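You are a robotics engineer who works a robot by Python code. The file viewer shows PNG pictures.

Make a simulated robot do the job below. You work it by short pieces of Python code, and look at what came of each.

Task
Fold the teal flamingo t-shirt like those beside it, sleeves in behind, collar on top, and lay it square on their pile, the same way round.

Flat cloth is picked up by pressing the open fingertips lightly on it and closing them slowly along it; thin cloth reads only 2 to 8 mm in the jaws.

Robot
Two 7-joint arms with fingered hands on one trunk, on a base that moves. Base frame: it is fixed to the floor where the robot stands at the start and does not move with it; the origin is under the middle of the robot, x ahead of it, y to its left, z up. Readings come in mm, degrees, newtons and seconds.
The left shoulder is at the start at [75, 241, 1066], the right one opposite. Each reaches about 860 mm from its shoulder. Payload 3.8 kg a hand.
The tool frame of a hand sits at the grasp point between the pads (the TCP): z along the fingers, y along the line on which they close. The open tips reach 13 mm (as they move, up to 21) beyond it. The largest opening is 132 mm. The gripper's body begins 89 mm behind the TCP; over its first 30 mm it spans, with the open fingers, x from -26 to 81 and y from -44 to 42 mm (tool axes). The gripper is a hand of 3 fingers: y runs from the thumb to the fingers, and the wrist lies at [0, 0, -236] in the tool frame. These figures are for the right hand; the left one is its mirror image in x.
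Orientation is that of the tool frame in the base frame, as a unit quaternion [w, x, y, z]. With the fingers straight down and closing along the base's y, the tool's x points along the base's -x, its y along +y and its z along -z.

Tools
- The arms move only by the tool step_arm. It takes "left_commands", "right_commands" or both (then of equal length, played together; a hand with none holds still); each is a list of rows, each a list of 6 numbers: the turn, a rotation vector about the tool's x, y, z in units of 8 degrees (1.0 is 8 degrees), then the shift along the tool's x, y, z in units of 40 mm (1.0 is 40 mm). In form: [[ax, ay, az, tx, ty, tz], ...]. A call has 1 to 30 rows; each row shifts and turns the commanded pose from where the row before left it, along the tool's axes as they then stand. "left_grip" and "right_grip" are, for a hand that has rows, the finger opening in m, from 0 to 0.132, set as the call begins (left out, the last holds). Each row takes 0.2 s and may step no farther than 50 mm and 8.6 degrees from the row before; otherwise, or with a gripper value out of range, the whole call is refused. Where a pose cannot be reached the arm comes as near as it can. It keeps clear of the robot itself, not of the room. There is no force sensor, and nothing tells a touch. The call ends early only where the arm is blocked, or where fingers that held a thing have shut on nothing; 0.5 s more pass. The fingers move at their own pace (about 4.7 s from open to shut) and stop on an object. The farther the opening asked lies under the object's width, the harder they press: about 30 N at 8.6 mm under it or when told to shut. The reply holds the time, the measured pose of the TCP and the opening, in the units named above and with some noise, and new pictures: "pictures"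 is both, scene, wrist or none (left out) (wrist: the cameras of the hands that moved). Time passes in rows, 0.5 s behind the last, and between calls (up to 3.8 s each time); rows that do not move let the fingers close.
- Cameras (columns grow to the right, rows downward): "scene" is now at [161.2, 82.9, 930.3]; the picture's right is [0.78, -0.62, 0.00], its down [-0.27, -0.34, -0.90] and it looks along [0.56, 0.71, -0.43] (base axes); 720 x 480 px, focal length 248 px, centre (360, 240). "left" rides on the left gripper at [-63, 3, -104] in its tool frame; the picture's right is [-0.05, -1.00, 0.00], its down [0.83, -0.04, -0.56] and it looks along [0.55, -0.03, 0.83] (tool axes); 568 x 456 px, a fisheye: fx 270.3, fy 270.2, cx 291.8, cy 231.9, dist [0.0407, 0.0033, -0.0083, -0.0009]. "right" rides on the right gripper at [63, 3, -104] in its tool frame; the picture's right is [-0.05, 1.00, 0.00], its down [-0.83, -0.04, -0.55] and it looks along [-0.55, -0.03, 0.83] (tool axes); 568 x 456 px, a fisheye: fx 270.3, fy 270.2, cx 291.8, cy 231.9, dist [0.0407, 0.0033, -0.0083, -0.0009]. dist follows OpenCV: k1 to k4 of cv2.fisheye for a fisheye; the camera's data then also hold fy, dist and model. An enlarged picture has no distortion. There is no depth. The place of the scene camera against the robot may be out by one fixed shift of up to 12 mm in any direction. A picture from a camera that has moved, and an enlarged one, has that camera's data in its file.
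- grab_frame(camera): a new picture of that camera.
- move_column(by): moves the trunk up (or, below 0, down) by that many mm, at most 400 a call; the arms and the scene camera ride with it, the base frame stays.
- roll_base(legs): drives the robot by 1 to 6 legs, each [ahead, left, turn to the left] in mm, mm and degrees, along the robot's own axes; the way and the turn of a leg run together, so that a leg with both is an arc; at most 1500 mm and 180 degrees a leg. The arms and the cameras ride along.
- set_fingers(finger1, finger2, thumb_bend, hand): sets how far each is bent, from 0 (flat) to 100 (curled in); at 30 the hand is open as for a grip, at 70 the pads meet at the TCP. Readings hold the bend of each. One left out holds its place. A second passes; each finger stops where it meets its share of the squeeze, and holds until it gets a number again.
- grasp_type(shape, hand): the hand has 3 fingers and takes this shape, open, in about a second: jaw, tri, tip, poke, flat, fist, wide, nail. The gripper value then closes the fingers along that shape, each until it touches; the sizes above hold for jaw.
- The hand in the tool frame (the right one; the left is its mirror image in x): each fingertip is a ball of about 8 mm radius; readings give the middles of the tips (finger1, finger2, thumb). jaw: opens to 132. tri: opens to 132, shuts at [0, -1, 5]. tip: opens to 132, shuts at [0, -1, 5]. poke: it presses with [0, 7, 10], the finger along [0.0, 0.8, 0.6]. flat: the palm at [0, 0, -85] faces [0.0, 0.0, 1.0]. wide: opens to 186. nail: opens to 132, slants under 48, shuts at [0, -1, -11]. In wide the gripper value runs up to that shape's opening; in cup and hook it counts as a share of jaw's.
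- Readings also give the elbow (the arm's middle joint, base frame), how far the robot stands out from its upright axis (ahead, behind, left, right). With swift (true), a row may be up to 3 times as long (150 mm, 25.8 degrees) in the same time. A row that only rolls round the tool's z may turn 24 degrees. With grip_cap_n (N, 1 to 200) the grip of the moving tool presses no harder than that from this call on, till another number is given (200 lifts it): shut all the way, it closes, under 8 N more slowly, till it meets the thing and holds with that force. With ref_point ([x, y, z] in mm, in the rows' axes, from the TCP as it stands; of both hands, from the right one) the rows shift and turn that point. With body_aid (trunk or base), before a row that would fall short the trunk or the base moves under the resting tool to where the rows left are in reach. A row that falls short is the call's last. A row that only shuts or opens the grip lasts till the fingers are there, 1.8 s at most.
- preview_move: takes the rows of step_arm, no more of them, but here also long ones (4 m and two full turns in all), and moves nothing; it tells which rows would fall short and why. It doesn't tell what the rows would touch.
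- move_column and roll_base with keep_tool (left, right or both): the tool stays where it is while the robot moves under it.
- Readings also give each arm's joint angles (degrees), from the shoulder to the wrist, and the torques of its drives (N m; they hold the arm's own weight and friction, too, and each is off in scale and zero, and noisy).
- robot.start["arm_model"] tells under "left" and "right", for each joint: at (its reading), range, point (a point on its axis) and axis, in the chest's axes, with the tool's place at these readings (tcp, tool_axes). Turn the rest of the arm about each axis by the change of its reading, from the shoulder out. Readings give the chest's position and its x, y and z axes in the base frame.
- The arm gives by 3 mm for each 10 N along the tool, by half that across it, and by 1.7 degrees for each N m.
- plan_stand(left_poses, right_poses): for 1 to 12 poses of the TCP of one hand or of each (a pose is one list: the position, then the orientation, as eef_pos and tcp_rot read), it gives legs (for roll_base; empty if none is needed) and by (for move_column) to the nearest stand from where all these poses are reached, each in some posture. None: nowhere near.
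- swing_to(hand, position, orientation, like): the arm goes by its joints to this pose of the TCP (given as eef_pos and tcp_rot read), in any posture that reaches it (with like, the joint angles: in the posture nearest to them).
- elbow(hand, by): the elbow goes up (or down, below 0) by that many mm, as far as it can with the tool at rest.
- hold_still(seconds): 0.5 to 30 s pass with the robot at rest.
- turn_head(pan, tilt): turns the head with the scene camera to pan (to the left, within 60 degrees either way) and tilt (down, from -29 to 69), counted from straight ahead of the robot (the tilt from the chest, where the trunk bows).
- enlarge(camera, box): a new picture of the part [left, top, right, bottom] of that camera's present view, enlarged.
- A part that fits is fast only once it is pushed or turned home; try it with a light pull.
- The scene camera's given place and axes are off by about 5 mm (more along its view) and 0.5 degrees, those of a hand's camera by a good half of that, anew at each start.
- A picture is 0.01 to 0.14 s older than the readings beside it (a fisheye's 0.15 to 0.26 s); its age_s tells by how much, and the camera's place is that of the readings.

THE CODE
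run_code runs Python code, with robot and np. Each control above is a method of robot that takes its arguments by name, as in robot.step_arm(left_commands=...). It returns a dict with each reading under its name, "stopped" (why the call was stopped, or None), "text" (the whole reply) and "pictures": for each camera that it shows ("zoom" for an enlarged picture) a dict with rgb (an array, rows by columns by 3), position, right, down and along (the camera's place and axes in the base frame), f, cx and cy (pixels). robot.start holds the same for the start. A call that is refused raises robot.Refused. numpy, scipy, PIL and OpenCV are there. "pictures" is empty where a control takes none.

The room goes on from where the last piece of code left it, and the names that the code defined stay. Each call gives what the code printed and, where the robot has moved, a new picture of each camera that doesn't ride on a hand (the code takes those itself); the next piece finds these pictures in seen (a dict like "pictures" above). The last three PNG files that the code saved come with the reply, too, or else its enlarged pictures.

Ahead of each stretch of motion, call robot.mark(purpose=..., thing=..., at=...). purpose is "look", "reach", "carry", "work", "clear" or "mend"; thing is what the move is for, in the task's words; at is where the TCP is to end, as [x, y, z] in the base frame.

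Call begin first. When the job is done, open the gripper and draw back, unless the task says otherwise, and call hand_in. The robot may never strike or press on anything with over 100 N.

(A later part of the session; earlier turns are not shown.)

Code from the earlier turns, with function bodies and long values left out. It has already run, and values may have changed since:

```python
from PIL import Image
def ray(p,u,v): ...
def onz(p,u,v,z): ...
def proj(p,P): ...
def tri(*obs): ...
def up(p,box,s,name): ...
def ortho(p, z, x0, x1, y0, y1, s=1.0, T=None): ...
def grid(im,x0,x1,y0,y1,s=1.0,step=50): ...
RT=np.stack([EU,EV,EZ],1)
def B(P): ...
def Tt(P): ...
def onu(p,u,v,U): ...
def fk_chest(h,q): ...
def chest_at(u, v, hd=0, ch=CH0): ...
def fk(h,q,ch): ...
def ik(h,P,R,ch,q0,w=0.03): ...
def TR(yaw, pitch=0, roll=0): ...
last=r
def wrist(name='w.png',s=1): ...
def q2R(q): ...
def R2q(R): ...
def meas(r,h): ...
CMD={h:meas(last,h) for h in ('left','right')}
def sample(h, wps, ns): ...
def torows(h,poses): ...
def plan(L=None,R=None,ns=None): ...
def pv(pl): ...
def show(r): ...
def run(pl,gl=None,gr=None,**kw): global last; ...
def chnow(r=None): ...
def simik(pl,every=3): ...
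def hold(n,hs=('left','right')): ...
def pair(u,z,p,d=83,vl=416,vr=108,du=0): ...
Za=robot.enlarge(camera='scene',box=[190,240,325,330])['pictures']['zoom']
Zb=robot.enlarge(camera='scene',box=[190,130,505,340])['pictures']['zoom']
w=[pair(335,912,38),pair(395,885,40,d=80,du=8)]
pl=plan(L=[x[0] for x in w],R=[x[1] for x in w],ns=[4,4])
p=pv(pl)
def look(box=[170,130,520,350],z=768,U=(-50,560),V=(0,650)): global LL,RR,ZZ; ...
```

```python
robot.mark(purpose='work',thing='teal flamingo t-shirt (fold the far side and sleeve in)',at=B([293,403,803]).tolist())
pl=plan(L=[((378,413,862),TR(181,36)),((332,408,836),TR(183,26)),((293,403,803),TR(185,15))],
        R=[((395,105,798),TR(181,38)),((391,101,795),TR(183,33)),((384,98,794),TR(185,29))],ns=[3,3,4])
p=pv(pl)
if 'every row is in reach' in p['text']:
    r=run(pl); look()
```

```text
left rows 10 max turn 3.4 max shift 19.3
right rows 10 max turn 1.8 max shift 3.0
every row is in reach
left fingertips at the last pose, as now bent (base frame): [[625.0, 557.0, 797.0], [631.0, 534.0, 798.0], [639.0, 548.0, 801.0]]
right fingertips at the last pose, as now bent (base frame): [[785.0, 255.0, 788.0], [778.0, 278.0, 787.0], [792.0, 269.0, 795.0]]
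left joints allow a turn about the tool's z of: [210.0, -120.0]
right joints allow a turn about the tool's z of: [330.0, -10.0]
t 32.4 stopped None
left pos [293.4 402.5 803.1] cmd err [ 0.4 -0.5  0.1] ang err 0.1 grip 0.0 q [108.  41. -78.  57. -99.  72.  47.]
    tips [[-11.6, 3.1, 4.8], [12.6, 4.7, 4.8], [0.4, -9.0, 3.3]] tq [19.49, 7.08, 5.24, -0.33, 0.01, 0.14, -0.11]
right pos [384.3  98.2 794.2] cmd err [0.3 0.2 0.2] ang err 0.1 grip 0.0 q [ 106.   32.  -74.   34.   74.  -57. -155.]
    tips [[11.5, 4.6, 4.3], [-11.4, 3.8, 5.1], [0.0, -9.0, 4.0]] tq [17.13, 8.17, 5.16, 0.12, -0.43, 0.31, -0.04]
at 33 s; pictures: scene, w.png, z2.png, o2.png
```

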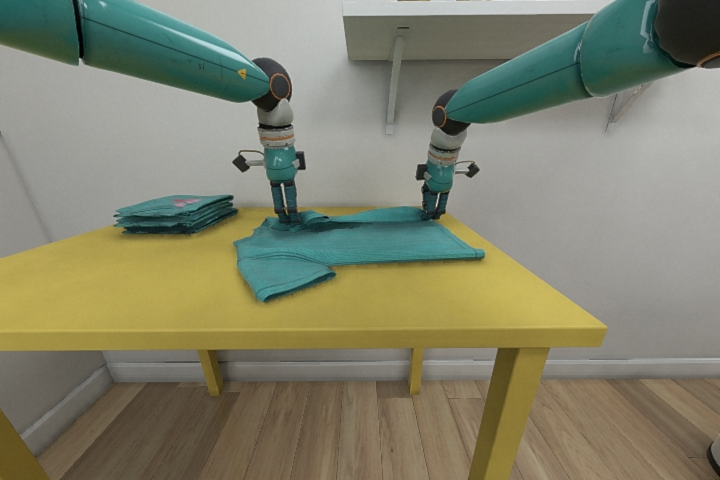

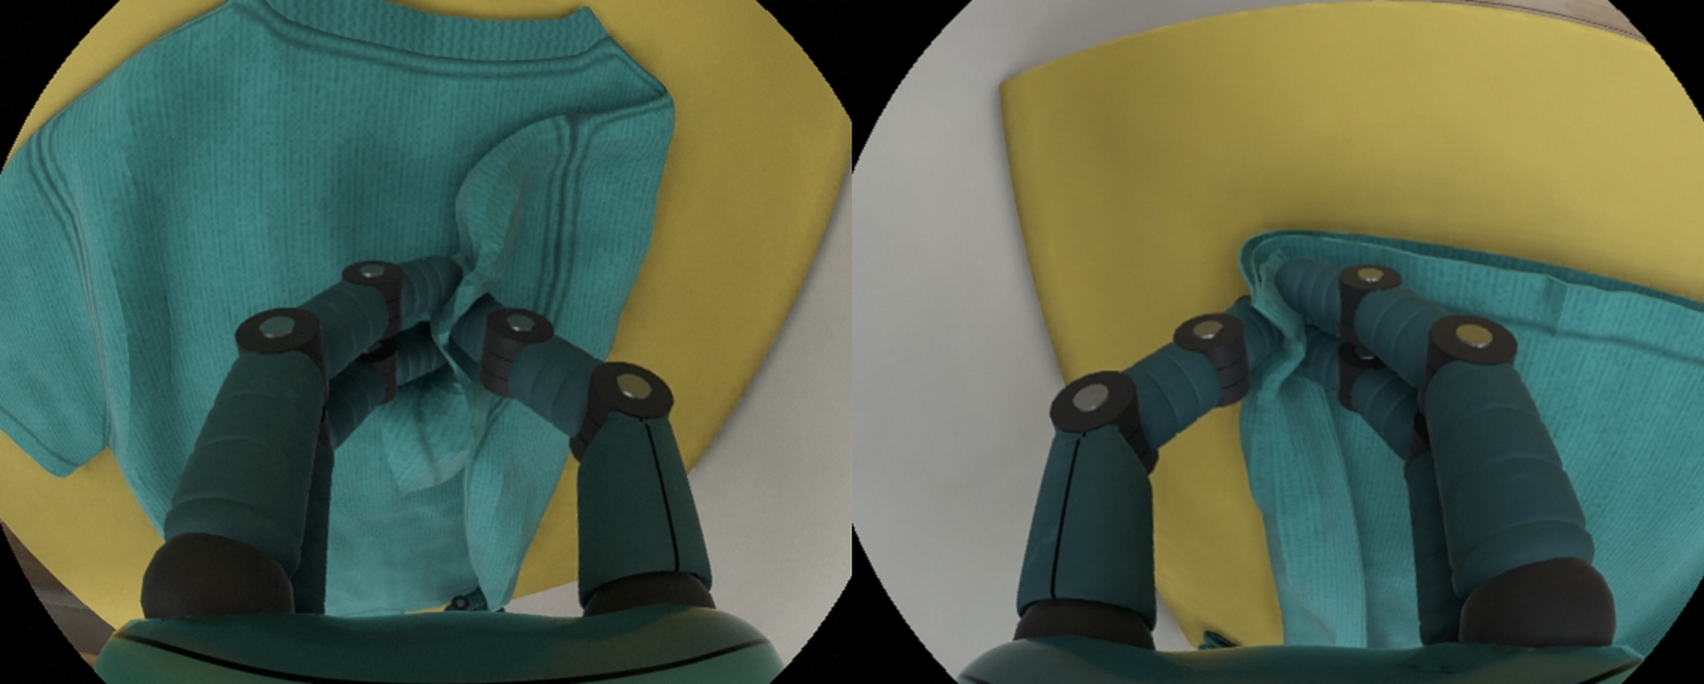

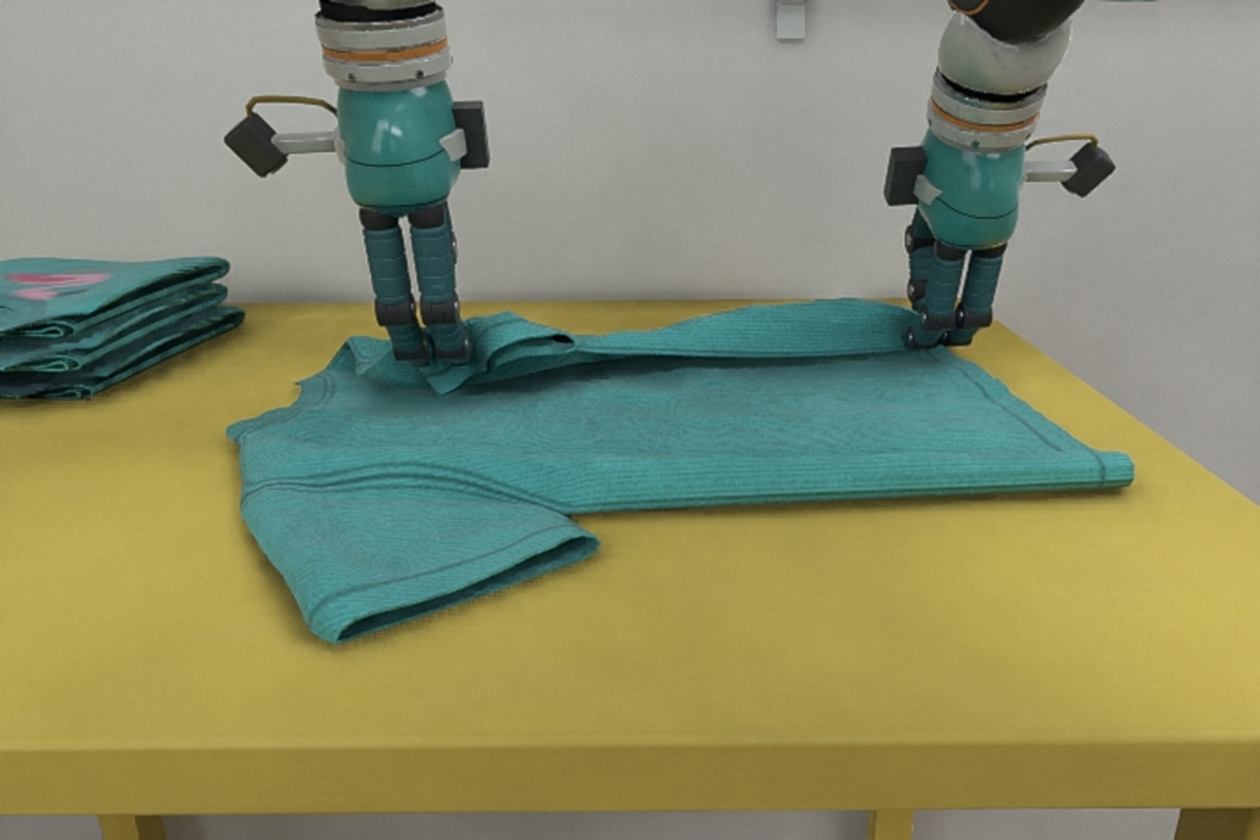

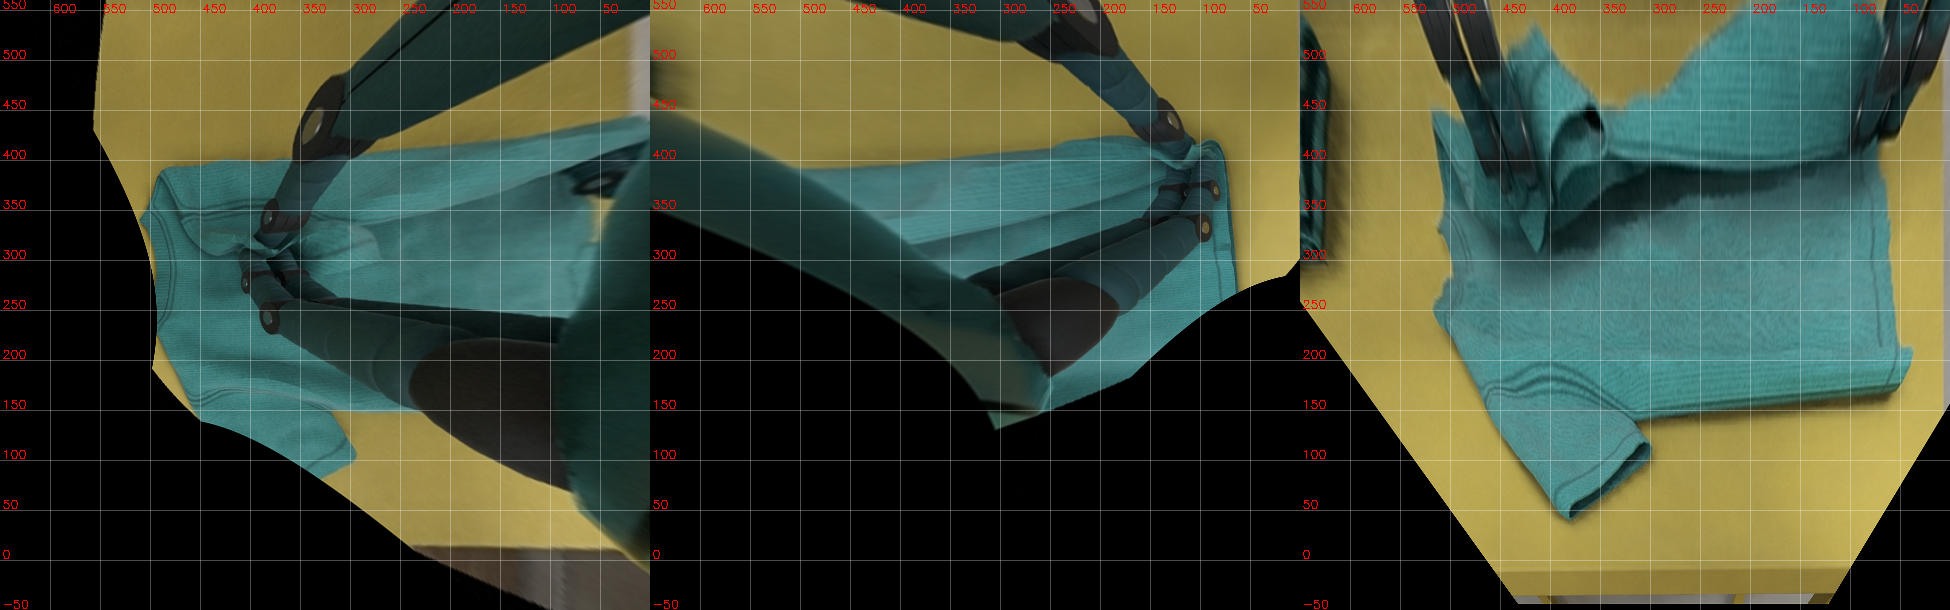

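```python
for z in (768,776):
    print(z,'neckN',Tt(onz(LL,232/1.5,0,z)),'neckF',Tt(onz(LL,585/1.5,8/1.5,z)),'fold',[Tt(onz(LL,x/1.5,y/1.5,z)).round().tolist() for x,y in ((674,105),(650,250),(620,340),(550,490))],'armpit',Tt(onz(LL,110/1.5,447/1.5,z)))
for z in (768,778,788):
    print(z,'fold R',[Tt(onz(RR,(x-852)/1.5,y/1.5,z)).round().tolist() for x,y in ((1241,255),(1241,430),(1262,520),(1283,640))])
Image.fromarray(robot.enlarge(camera='right',box=[200,120,400,330])['pictures']['zoom']['rgb']).save('z.png')
Image.fromarray(robot.enlarge(camera='scene',box=[370,185,460,245])['pictures']['zoom']['rgb']).save('z2.png')
```

```text
768 neckN [228.5 493.7 768. ] neckF [339.7 510.  768. ] fold [[391.0, 487.0, 768.0], [403.0, 422.0, 768.0], [406.0, 372.0, 768.0], [408.0, 246.0, 768.0]] armpit [150.1 318.8 768. ]
776 neckN [230.3 491.9 776. ] neckF [334.8 507.2 776. ] fold [[383.0, 486.0, 776.0], [394.0, 424.0, 776.0], [397.0, 377.0, 776.0], [399.0, 259.0, 776.0]] armpit [156.6 327.5 776. ]
768 fold R [[420.0, 89.0, 768.0], [424.0, 182.0, 768.0], [412.0, 257.0, 768.0], [392.0, 489.0, 768.0]]
778 fold R [[413.0, 84.0, 778.0], [416.0, 169.0, 778.0], [406.0, 238.0, 778.0], [387.0, 450.0, 778.0]]
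788 fold R [[406.0, 79.0, 788.0], [409.0, 157.0, 788.0], [399.0, 219.0, 788.0], [382.0, 412.0, 788.0]]
at 33 s; pictures: z.png, z2.png
```

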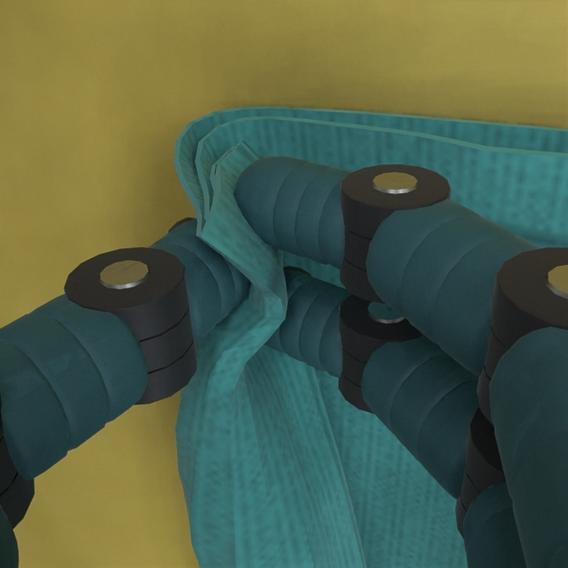

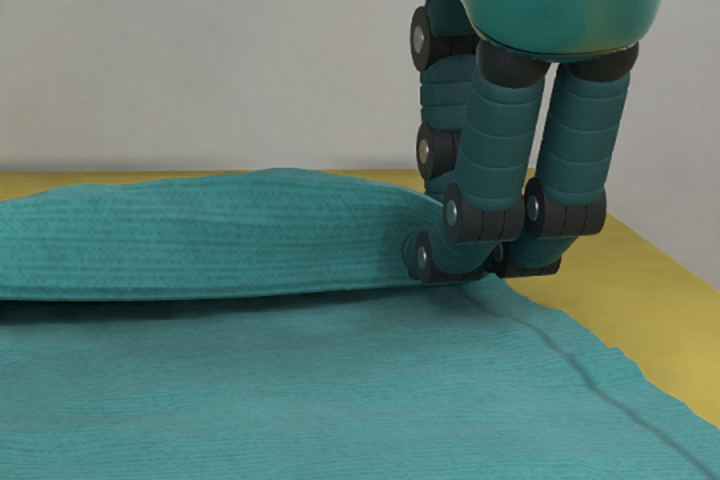

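```python
pl=plan(L=[((257,400,800),TR(185,10))],R=[((375,98,794),TR(185,26))],ns=[4])
p=pv(pl)
if 'every row is in reach' in p['text']:
    r=run(pl); look()
```

```text
left rows 4 max turn 1.3 max shift 9.1
right rows 4 max turn 0.8 max shift 2.3
every row is in reach
left fingertips at the last pose, as now bent (base frame): [[590.0, 546.0, 795.0], [596.0, 523.0, 795.0], [604.0, 538.0, 798.0]]
right fingertips at the last pose, as now bent (base frame): [[776.0, 253.0, 788.0], [769.0, 276.0, 787.0], [783.0, 268.0, 794.0]]
left joints allow a turn about the tool's z of: [220.0, -120.0]
right joints allow a turn about the tool's z of: [330.0, -10.0]
t 33.8 stopped None
left pos [257.7 400.1 800. ] cmd err [0.7 0.1 0. ] ang err 0.1 grip 0.0 q [108.  44. -79.  64. -95.  76.  50.]
    tips [[-11.6, 3.1, 4.8], [12.6, 4.7, 4.8], [0.4, -9.0, 3.3]] tq [18.28, 7.03, 5.64, -0.37, 0.05, 0.3, -0.12]
right pos [375.1  98.8 794.1] cmd err [0.1 0.8 0.1] ang err 0.3 grip 0.0 q [ 106.   32.  -74.   33.   76.  -60. -157.]
    tips [[11.5, 4.6, 4.3], [-11.4, 3.8, 5.1], [0.0, -9.0, 4.0]] tq [18.06, 8.86, 5.14, 0.0, -0.41, 0.26, -0.02]
at 34 s; pictures: scene, w.png, z2.png, o2.png
```

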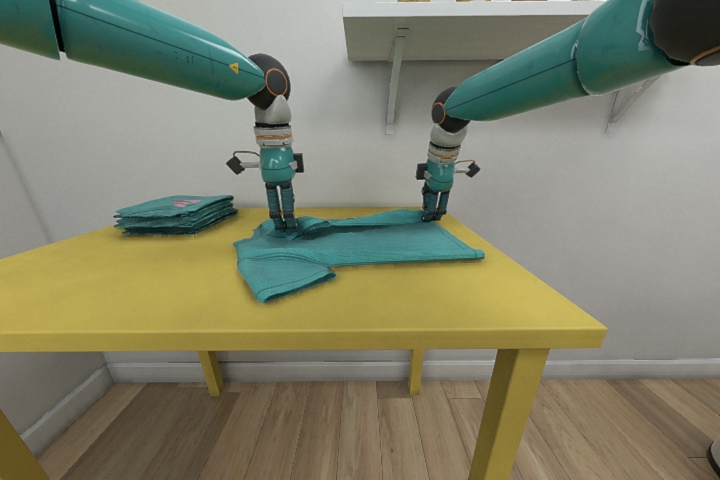

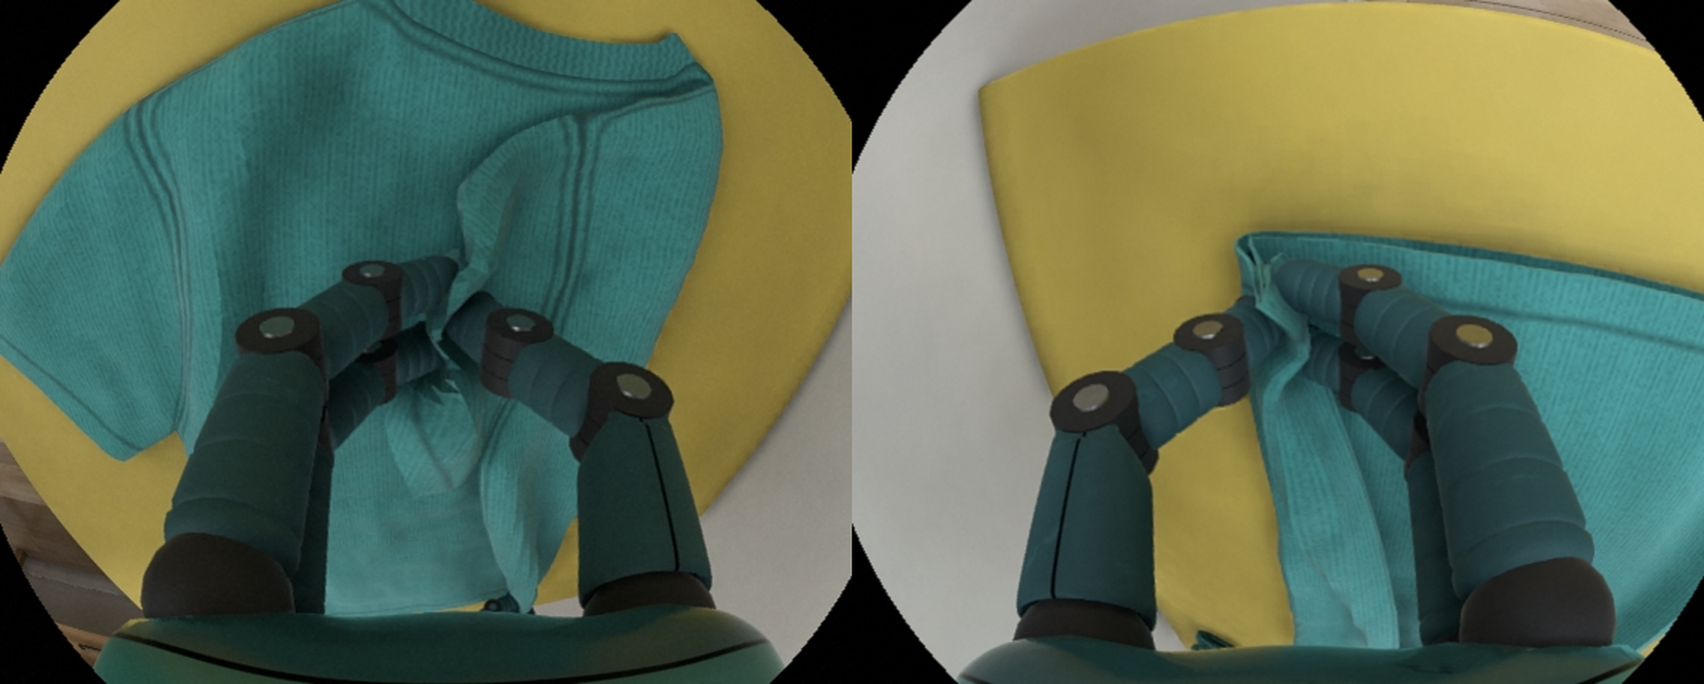

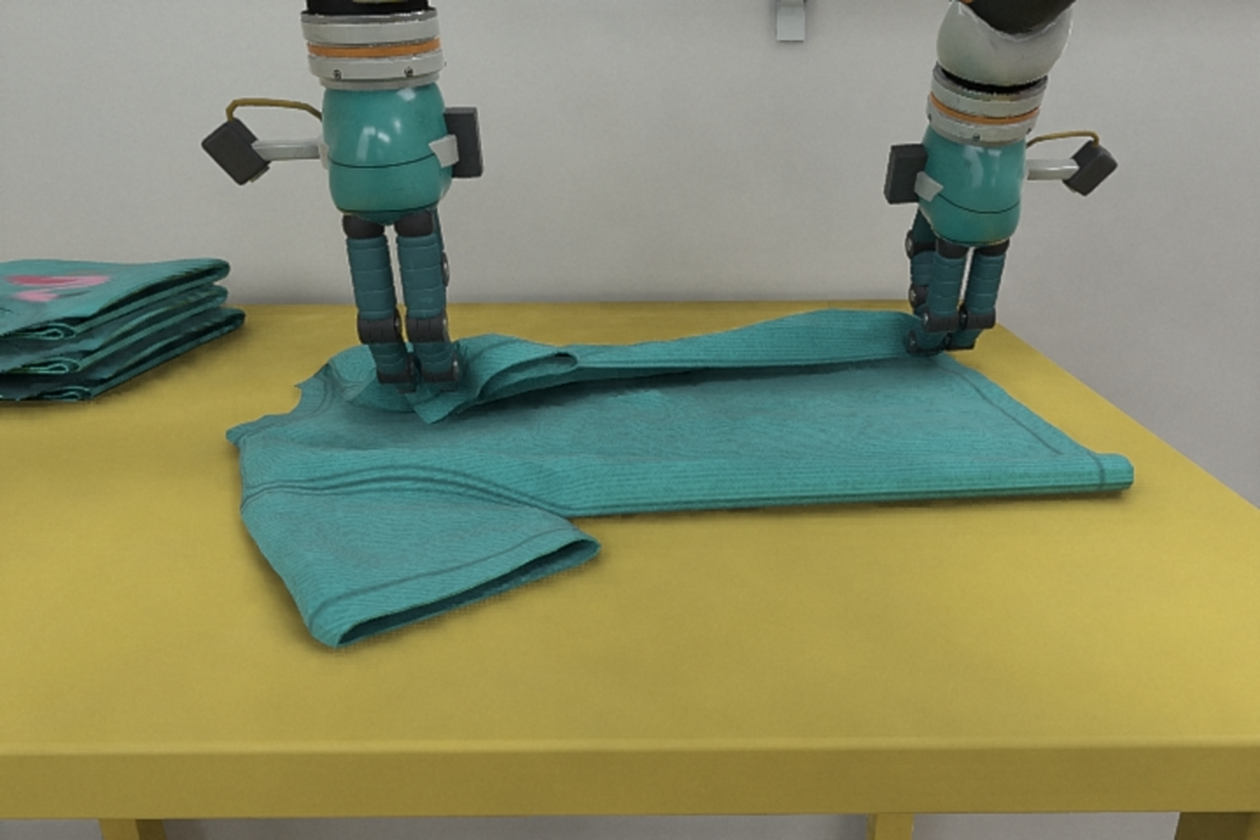

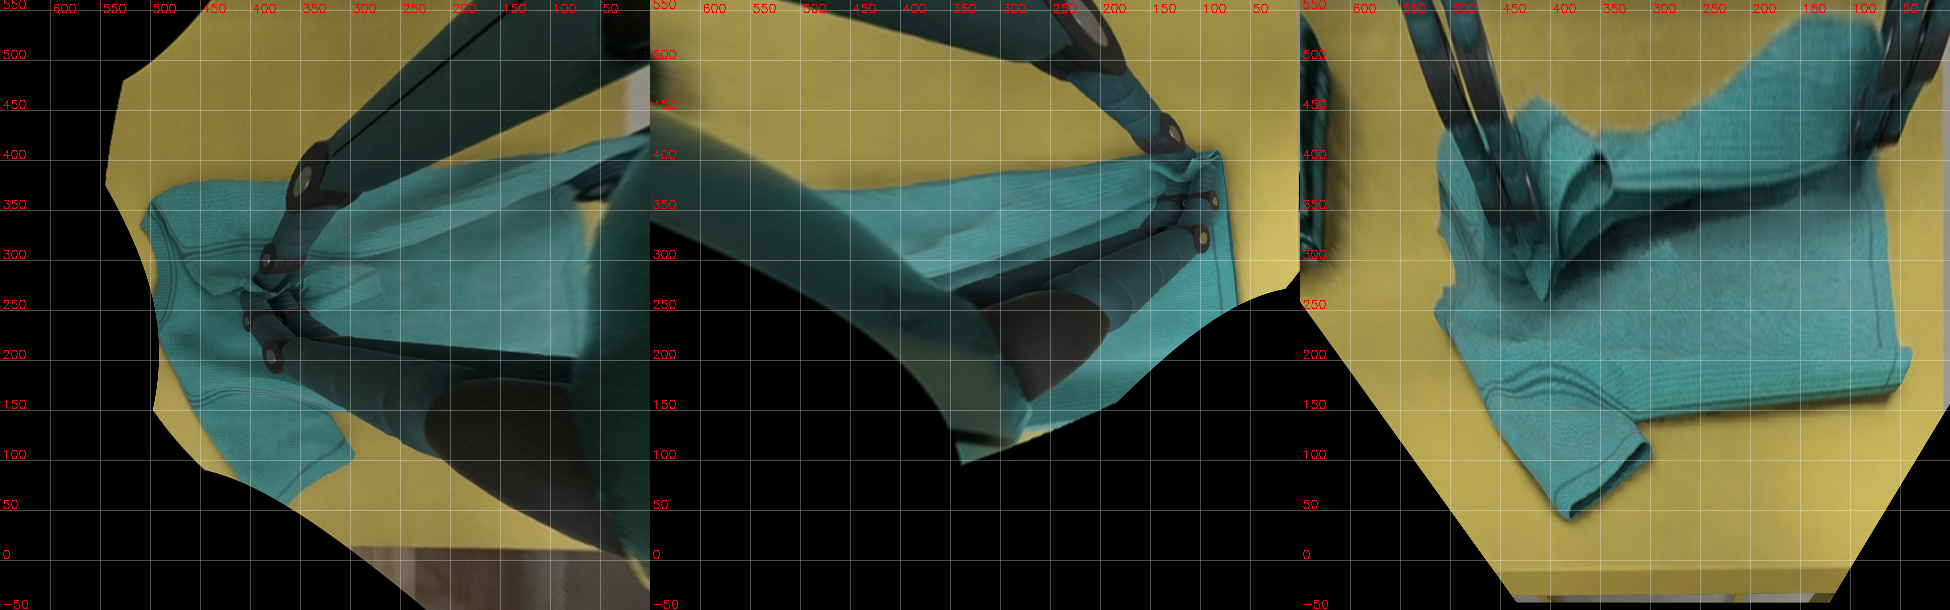

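```python
robot.mark(purpose='clear',thing='teal flamingo t-shirt (far fold)',at=B([240,399,806]).tolist())
pl=plan(L=[((240,399,806),TR(185,8))],R=[((350,96,800),TR(185,20))],ns=[9])
p=pv(pl)
if 'every row is in reach' in p['text']:
    r=run(pl,gl=50,gr=50); look()
```

```text
left rows 9 max turn 0.2 max shift 2.0
right rows 9 max turn 0.7 max shift 2.9
every row is in reach
left fingertips at the last pose, as now bent (base frame): [[574.0, 541.0, 801.0], [580.0, 518.0, 801.0], [587.0, 533.0, 803.0]]
right fingertips at the last pose, as now bent (base frame): [[751.0, 246.0, 794.0], [744.0, 269.0, 794.0], [759.0, 261.0, 799.0]]
left joints allow a turn about the tool's z of: [220.0, -120.0]
right joints allow a turn about the tool's z of: [330.0, -10.0]
t 35.9 stopped None
left pos [240.5 398.7 806.1] cmd err [ 0.5 -0.3  0.1] ang err 0.1 grip 51.0 q [108.  45. -79.  67. -94.  78.  52.]
    tips [[-11.3, 33.0, 5.5], [11.8, 33.8, 5.5], [0.0, -33.5, 4.6]] tq [18.26, 7.54, 5.56, -0.03, 0.04, 0.05, -0.14]
right pos [350.5  96.8 799.8] cmd err [ 0.5  0.8 -0.2] ang err 0.1 grip 52.0 q [ 107.   33.  -73.   36.   78.  -67. -158.]
    tips [[11.7, 32.6, 6.0], [-12.1, 33.3, 4.8], [-0.4, -35.3, 4.4]] tq [17.93, 7.18, 5.41, 0.12, -0.22, 0.15, -0.06]
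at 36 s; pictures: scene, w.png, z2.png, o2.png
```

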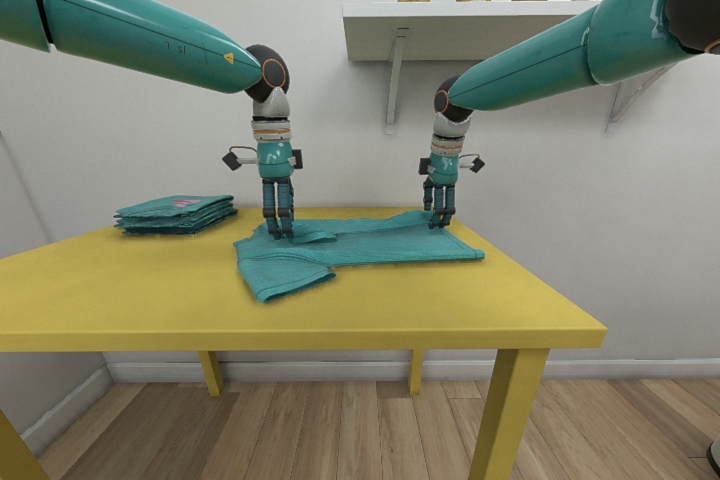

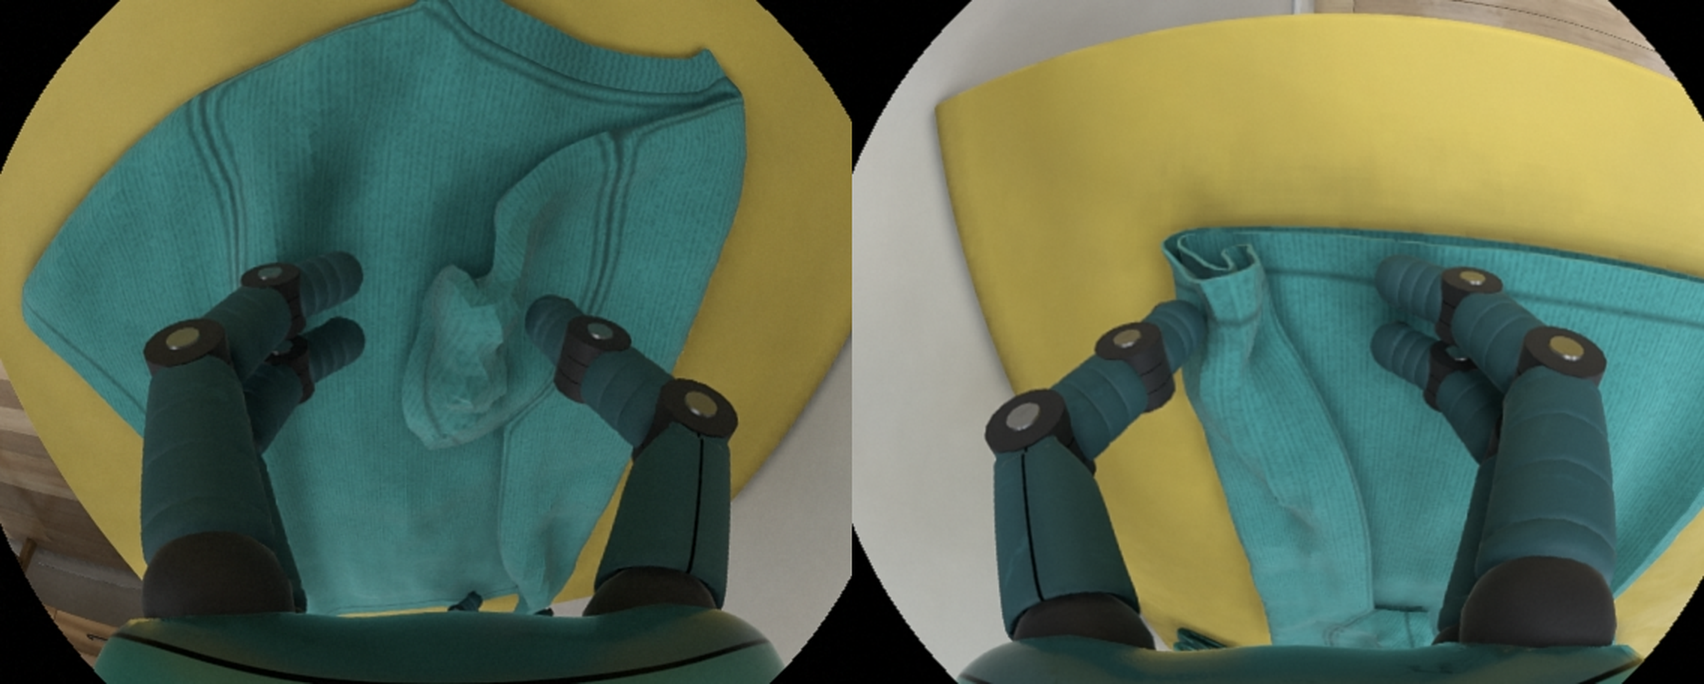

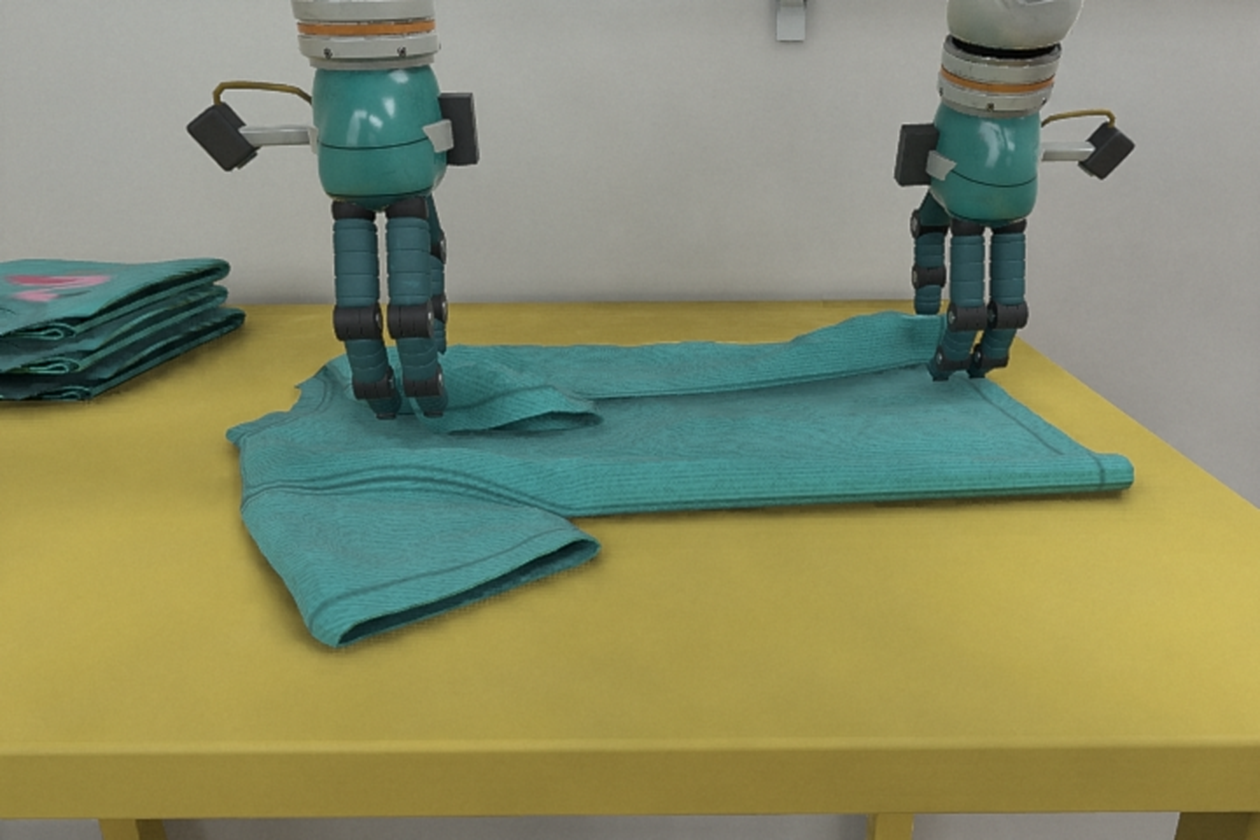

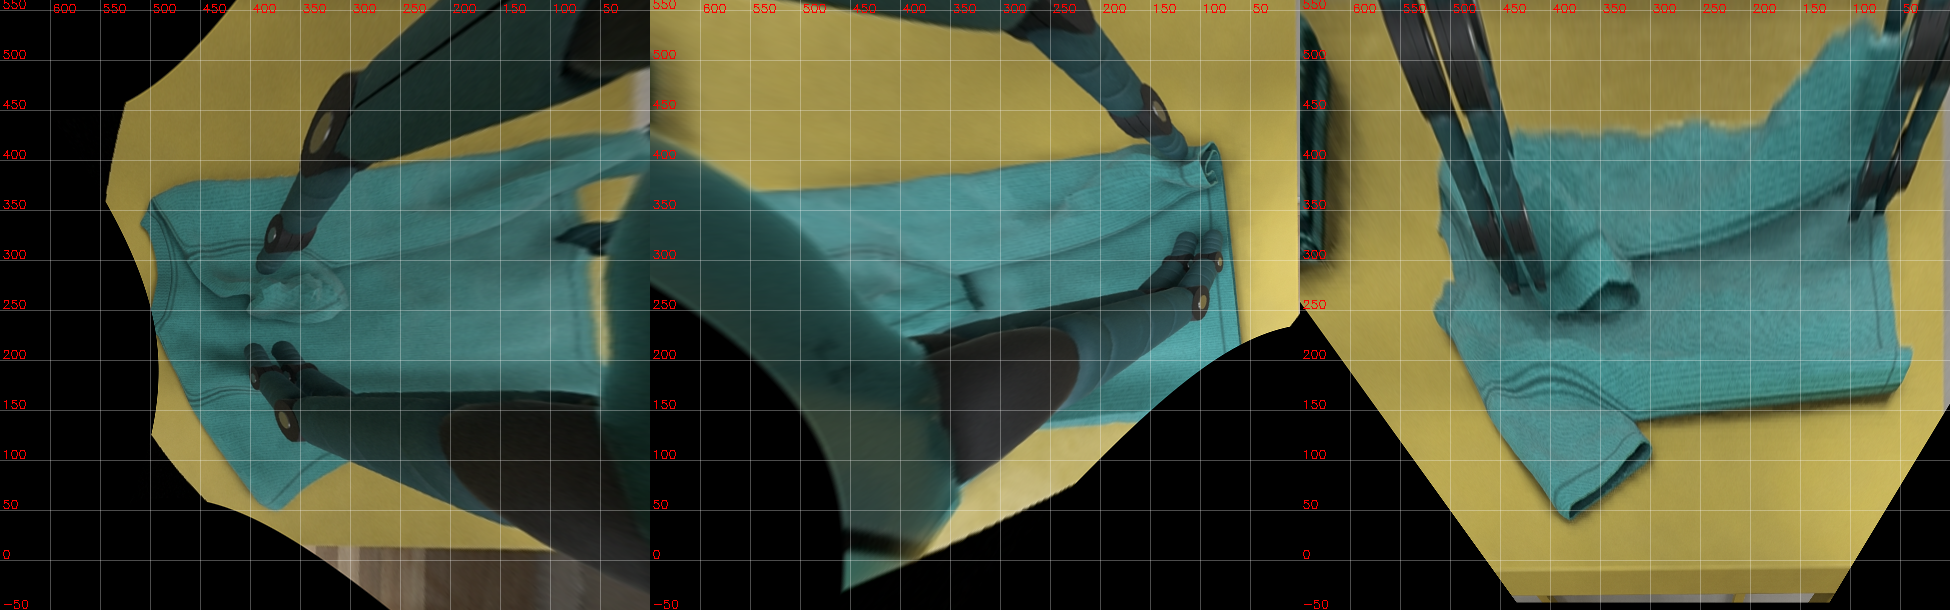

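```python
Image.fromarray(robot.enlarge(camera='right',box=[190,130,330,270])['pictures']['zoom']['rgb']).resize((900,900),Image.LANCZOS).save('z.png')
Image.fromarray(robot.enlarge(camera='left',box=[230,60,450,320])['pictures']['zoom']['rgb']).resize((900,900),Image.LANCZOS).save('z2.png')
Image.fromarray(robot.enlarge(camera='scene',box=[250,190,460,260])['pictures']['zoom']['rgb']).resize((1440,960),Image.LANCZOS).save('z3.png')
```

```text
at 36 s; pictures: z.png, z2.png, z3.png
```

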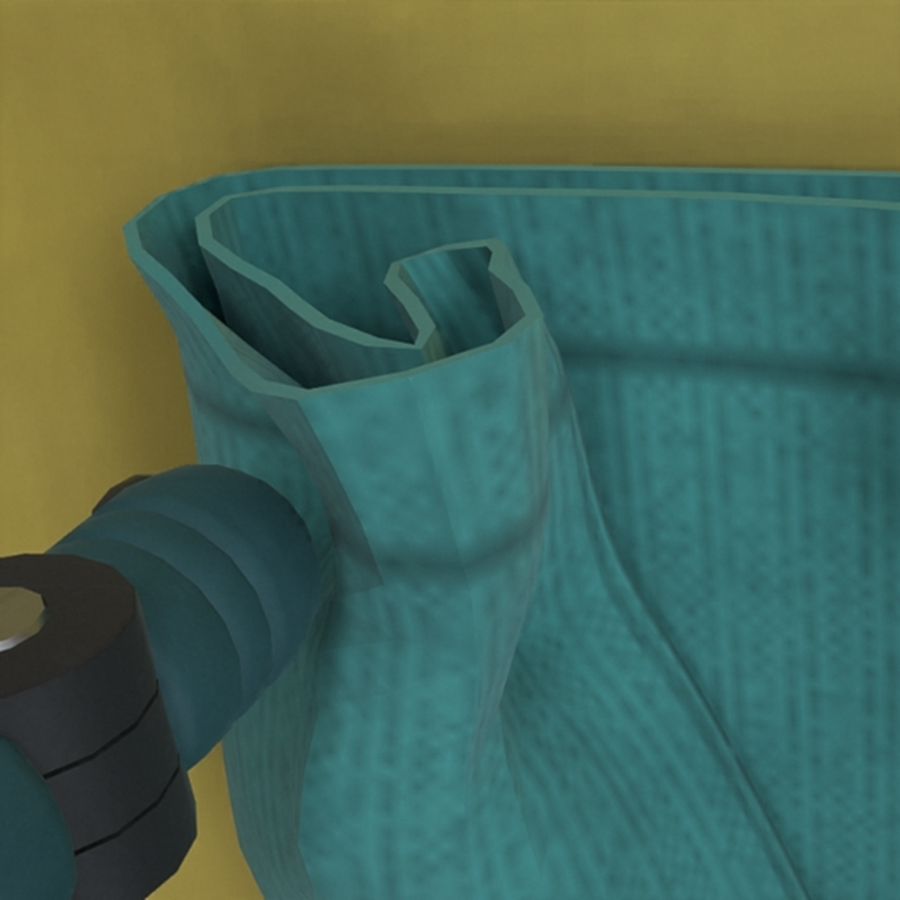

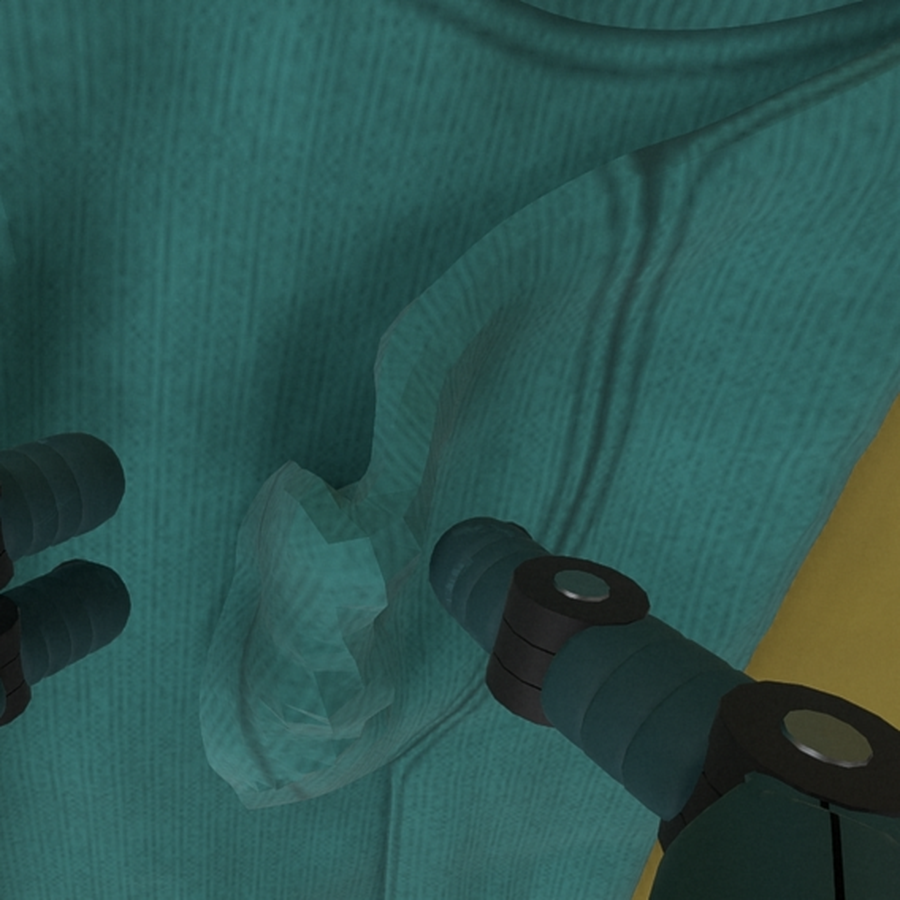

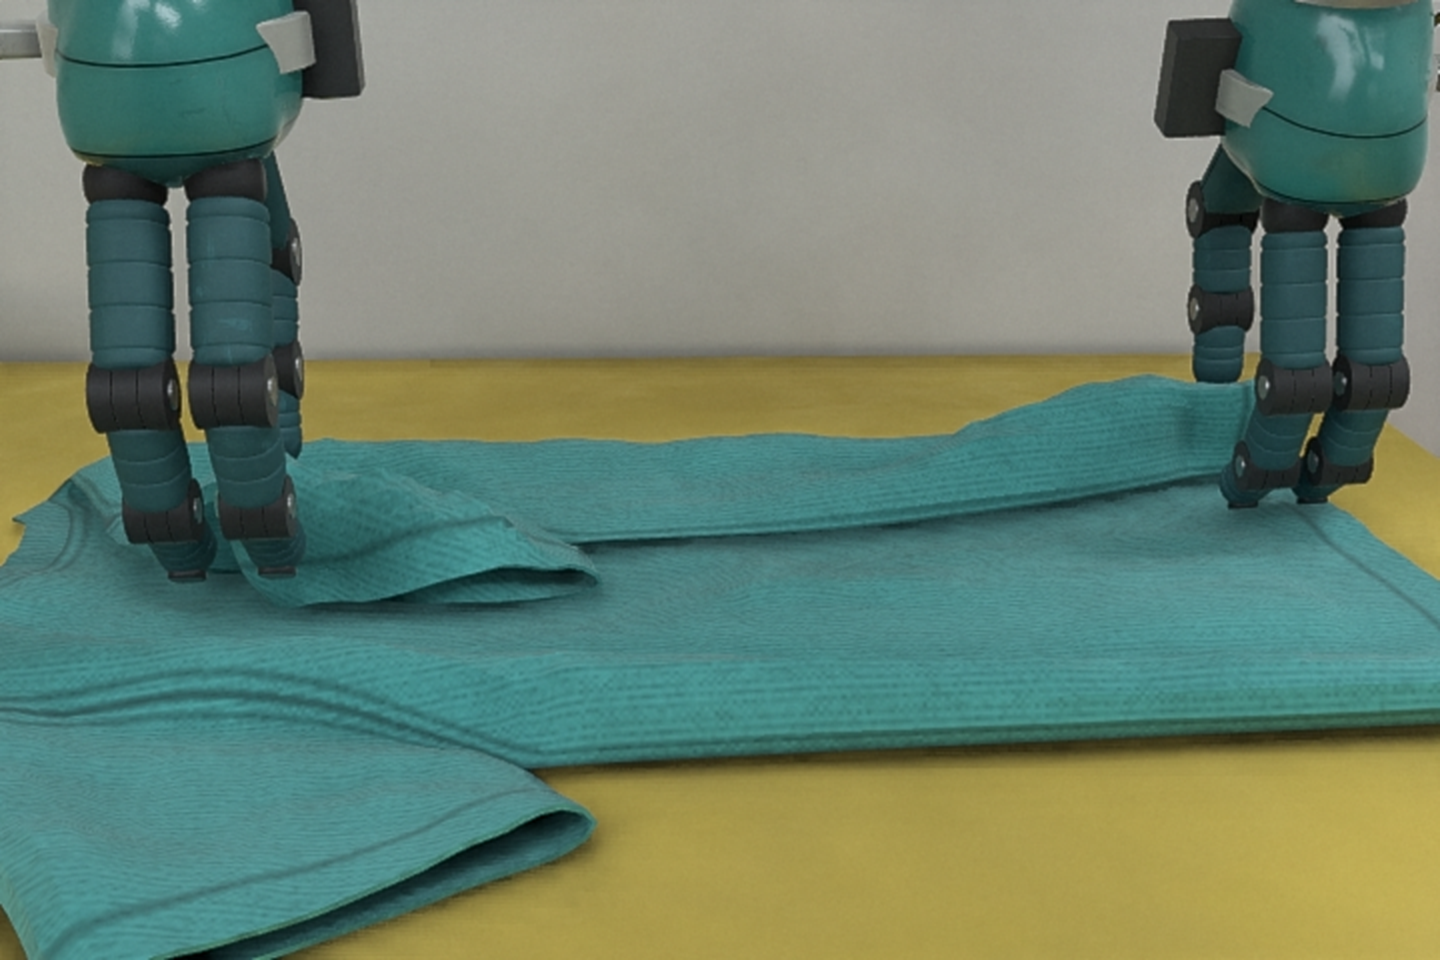

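```python
def toolray(p,u,v,h):
    o,d=ray(p,u,v); P=np.array(last[h+'_eef_pos']); R=q2R(last[h+'_tcp_rot']); return R.T@(o-P),R.T@d
def ontoolx(p,u,v,h,x):
    o,d=toolray(p,u,v,h); return o+d*(x-o[0])/d[0]
f=lambda x,y:((x-852)/1.5,y/1.5)
print('thumb tip',ontoolx(RR,*f(1180,323),'right',0),'j3',ontoolx(RR,*f(1127,337),'right',11),'j2',ontoolx(RR,*f(1021,417),'right',12))
print('finger tip',ontoolx(RR,*f(1398,279),'right',12),'j3',ontoolx(RR,*f(1469,277),'right',23),'j2',ontoolx(RR,*f(1560,349),'right',24))
def onv(p,u,v,V):
    o,d=ray(p,u,v); o=Tt(o); d=d@RT; return o+d*(V-o[1])/d[1]
g=lambda x,y:(190+x/900*140,130+y/900*140)
print('floor edge',Tt(onz(RR,*g(450,168),765)),Tt(onz(RR,*g(450,190),769)))
for V in (76,79,82):
  print(V,[onv(RR,*g(*xy),V)[[0,2]].round().tolist() for xy in ((128,235),(305,395),(540,320),(497,243),(200,230),(420,345),(390,275))])
S4=seen['scene']; g2=lambda x,y:(250+x/1440*210,190+35+(y-480)/1440*210)
print('arch top',onu(S4,*g2(1230,380),385),'foot',onu(S4,*g2(1200,480),370), 'thumb bottom',onu(S4,*g2(1218,382),384))
print(Tt(RR['position']))
```

```text
thumb tip [  0.  -35.8   9.3] j3 [ 11.  -42.6 -16.2] j2 [ 12.  -57.5 -48.8]
finger tip [12.  34.5  9.3] j3 [ 23.   46.8 -14.4] j2 [ 24.   52.3 -49. ]
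floor edge [382.4  80.6 765. ] [380.5  81.2 769. ]
76 [[391.0, 800.0], [365.0, 820.0], [357.0, 804.0], [365.0, 792.0], [387.0, 798.0], [362.0, 811.0], [369.0, 801.0]]
79 [[396.0, 793.0], [369.0, 814.0], [360.0, 798.0], [369.0, 785.0], [392.0, 791.0], [365.0, 804.0], [373.0, 794.0]]
82 [[402.0, 787.0], [372.0, 809.0], [363.0, 791.0], [372.0, 778.0], [396.0, 784.0], [369.0, 798.0], [377.0, 787.0]]
arch top [385.   92.7 801.5] foot [370.  104.2 768.5] thumb bottom [384.   97.2 801. ]
[317.   33.3 897.8]
at 36 s; pictures: none, as the robot has not moved
```

```python
Rh=TR(95,24,40); tip=np.array([-0.4,-35.3,4.4])
def thumb_at(P,R=Rh): return (np.array(P,float)-R@tip,R)
print(Rh.round(2), thumb_at((389,60,781))[0], 'fingers',[ (thumb_at((389,98,781))[0]+Rh@np.array([x,33,5])).round() for x in (12,-12)],'cam',thumb_at((340,95,781))[0]+Rh@np.array([70,3,-104]))
pl=plan(L=[((250,396,818),TR(184,5)),((266,390,816),TR(182,0)),((271,387,805),TR(182,0))],
        R=[((348,92,830),TR(172,20,5)),(thumb_at((380,58,822),TR(115,24,32))),thumb_at((389,60,783))],ns=[3,9,5])
p=pv(pl); simik({'right':pl['right']})
```

```text
[[-0.9 -0.1  0.4]
 [ 0.2  0.8  0.6]
 [-0.4  0.6 -0.7]] [384.   85.2 805.6] fingers [array([373., 154., 818.]), array([394., 150., 827.])] cam [228.8  75.1 854.5]
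left rows 17 max turn 1.1 max shift 6.6
right rows 17 max turn 7.9 max shift 13.0
right hand would fall short: row 16, 17 (row 16: the arm is stretched; short by 6.0 mm and 2.0 degrees; the last pose is in reach with the trunk moved by -50.0 mm; with body_aid the robot looks for a place from which the rows are in reach)
left fingertips at the last pose, as now bent (base frame): [[577.0, 529.0, 800.0], [583.0, 506.0, 800.0], [645.0, 534.0, 801.0]]
right fingertips at the last pose, as now bent (base frame): [[767.0, 283.0, 820.0], [790.0, 283.0, 829.0], [795.0, 231.0, 783.0]]
right 2 [348.  92. 830.] [ 107.   39.  -69.   42.   81.  -69. -144.] 0.0 elbow [ -14.  -30. 1060.]
right 5 [350.  89. 834.] [ 105.   39.  -63.   36.   88.  -68. -133.] 0.0 elbow [ -15.  -35. 1055.]
right 8 [357.  87. 836.] [ 102.   40.  -58.   34.   94.  -66. -119.] 0.0 elbow [ -19.  -48. 1045.]
right 11 [364.  86. 837.] [  98.   43.  -53.   38.   98.  -60. -102.] 0.0 elbow [ -28.  -71. 1028.]
right 14 [375.  85. 824.] [ 100.   36.  -49.   19.  104.  -62. -104.] 0.0 elbow [ -17.  -29. 1029.]
right 15 [379.  85. 816.] [ 102.   33.  -50.   11.  108.  -62. -105.] 3.9 elbow [ -14.  -11. 1031.]
right 16 [384.  85. 808.] [ 101.   33.  -52.   11.  113.  -60. -103.] 9.2 elbow [ -15.  -13. 1025.]
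at 36 s; pictures: scene
```

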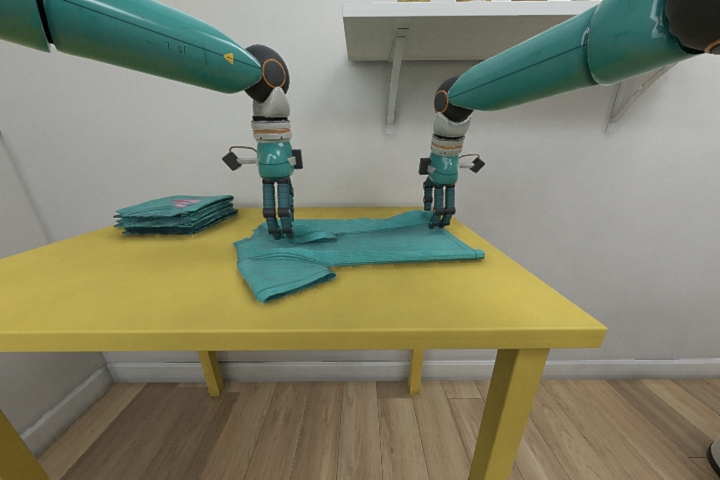

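```python
robot.mark(purpose='mend',thing='teal flamingo t-shirt (flatten the curled hem corner and sleeve tip)',at=B(thumb_at((389,60,783))[0]).tolist())
r=robot.roll_base(legs=[[80,0,0]],keep_tool='both'); last=r; show(r); print(Tt(np.r_[r['robot x, y, heading'][:2],0]),r['robot x, y, heading'],r['stands out'],r['chest position'])
for h in CMD: CMD[h]=meas(r,h)
Rh=TR(95,8,40)
pl=plan(L=[((250,396,818),TR(184,5)),((266,390,816),TR(182,0)),((271,387,805),TR(182,0))],
        R=[((348,92,830),TR(172,18,5)),(thumb_at((380,58,822),TR(115,10,32))),thumb_at((389,60,783),Rh)],ns=[3,9,5])
p=pv(pl); simik({'right':pl['right']})
LL,RR=wrist(s=1.5)
```

```text
t 38.4 stopped None
left pos [239.6 398.2 805.9] cmd err [-0.4 -0.8 -0.1] ang err 0.1 grip 51.0 q [106.  55. -79.  93. -97.  78.  67.]
    tips [[-11.3, 33.0, 5.5], [11.8, 33.8, 5.5], [0.0, -33.5, 4.6]] tq [16.8, 7.21, 6.37, 0.39, 0.07, 0.19, -0.07]
right pos [349.7  96.3 799.8] cmd err [-0.3  0.3 -0.2] ang err 0.2 grip 52.0 q [ 104.   51.  -76.   75.   74.  -70. -135.]
    tips [[11.7, 32.6, 6.0], [-12.1, 33.3, 4.8], [-0.4, -35.3, 4.4]] tq [15.53, 7.31, 9.15, -0.51, -0.2, 0.13, -0.06]
[-340.7  264.2    0. ] [38.8, 278.6, 11.8] [740.0, 280.0, 450.0, 430.0] [80.4, 287.0, 1076.3]
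left rows 17 max turn 1.0 max shift 6.7
right rows 17 max turn 7.6 max shift 12.9
every row is in reach
left fingertips at the last pose, as now bent (base frame): [[577.0, 530.0, 800.0], [582.0, 506.0, 800.0], [644.0, 534.0, 801.0]]
right fingertips at the last pose, as now bent (base frame): [[766.0, 279.0, 824.0], [789.0, 283.0, 828.0], [794.0, 231.0, 784.0]]
right 2 [348.  92. 830.] [ 104.   54.  -72.   74.   80.  -71. -126.] 0.0 elbow [  40. -111. 1069.]
right 5 [350.  88. 836.] [ 102.   53.  -67.   66.   90.  -73. -117.] 0.0 elbow [  39. -111. 1062.]
right 8 [357.  85. 839.] [ 100.   52.  -62.   58.   99.  -73. -108.] 0.0 elbow [  38. -112. 1051.]
right 11 [364.  84. 840.] [ 96.  52. -58.  53. 106. -71. -96.] 0.0 elbow [  34. -116. 1037.]
right 14 [375.  84. 826.] [ 96.  47. -56.  40. 111. -73. -93.] 0.0 elbow [  44.  -92. 1027.]
right 16 [385.  84. 809.] [ 98.  40. -55.  24. 114. -76. -96.] 0.0 elbow [  55.  -55. 1022.]
at 38 s; pictures: scene, w.png
```

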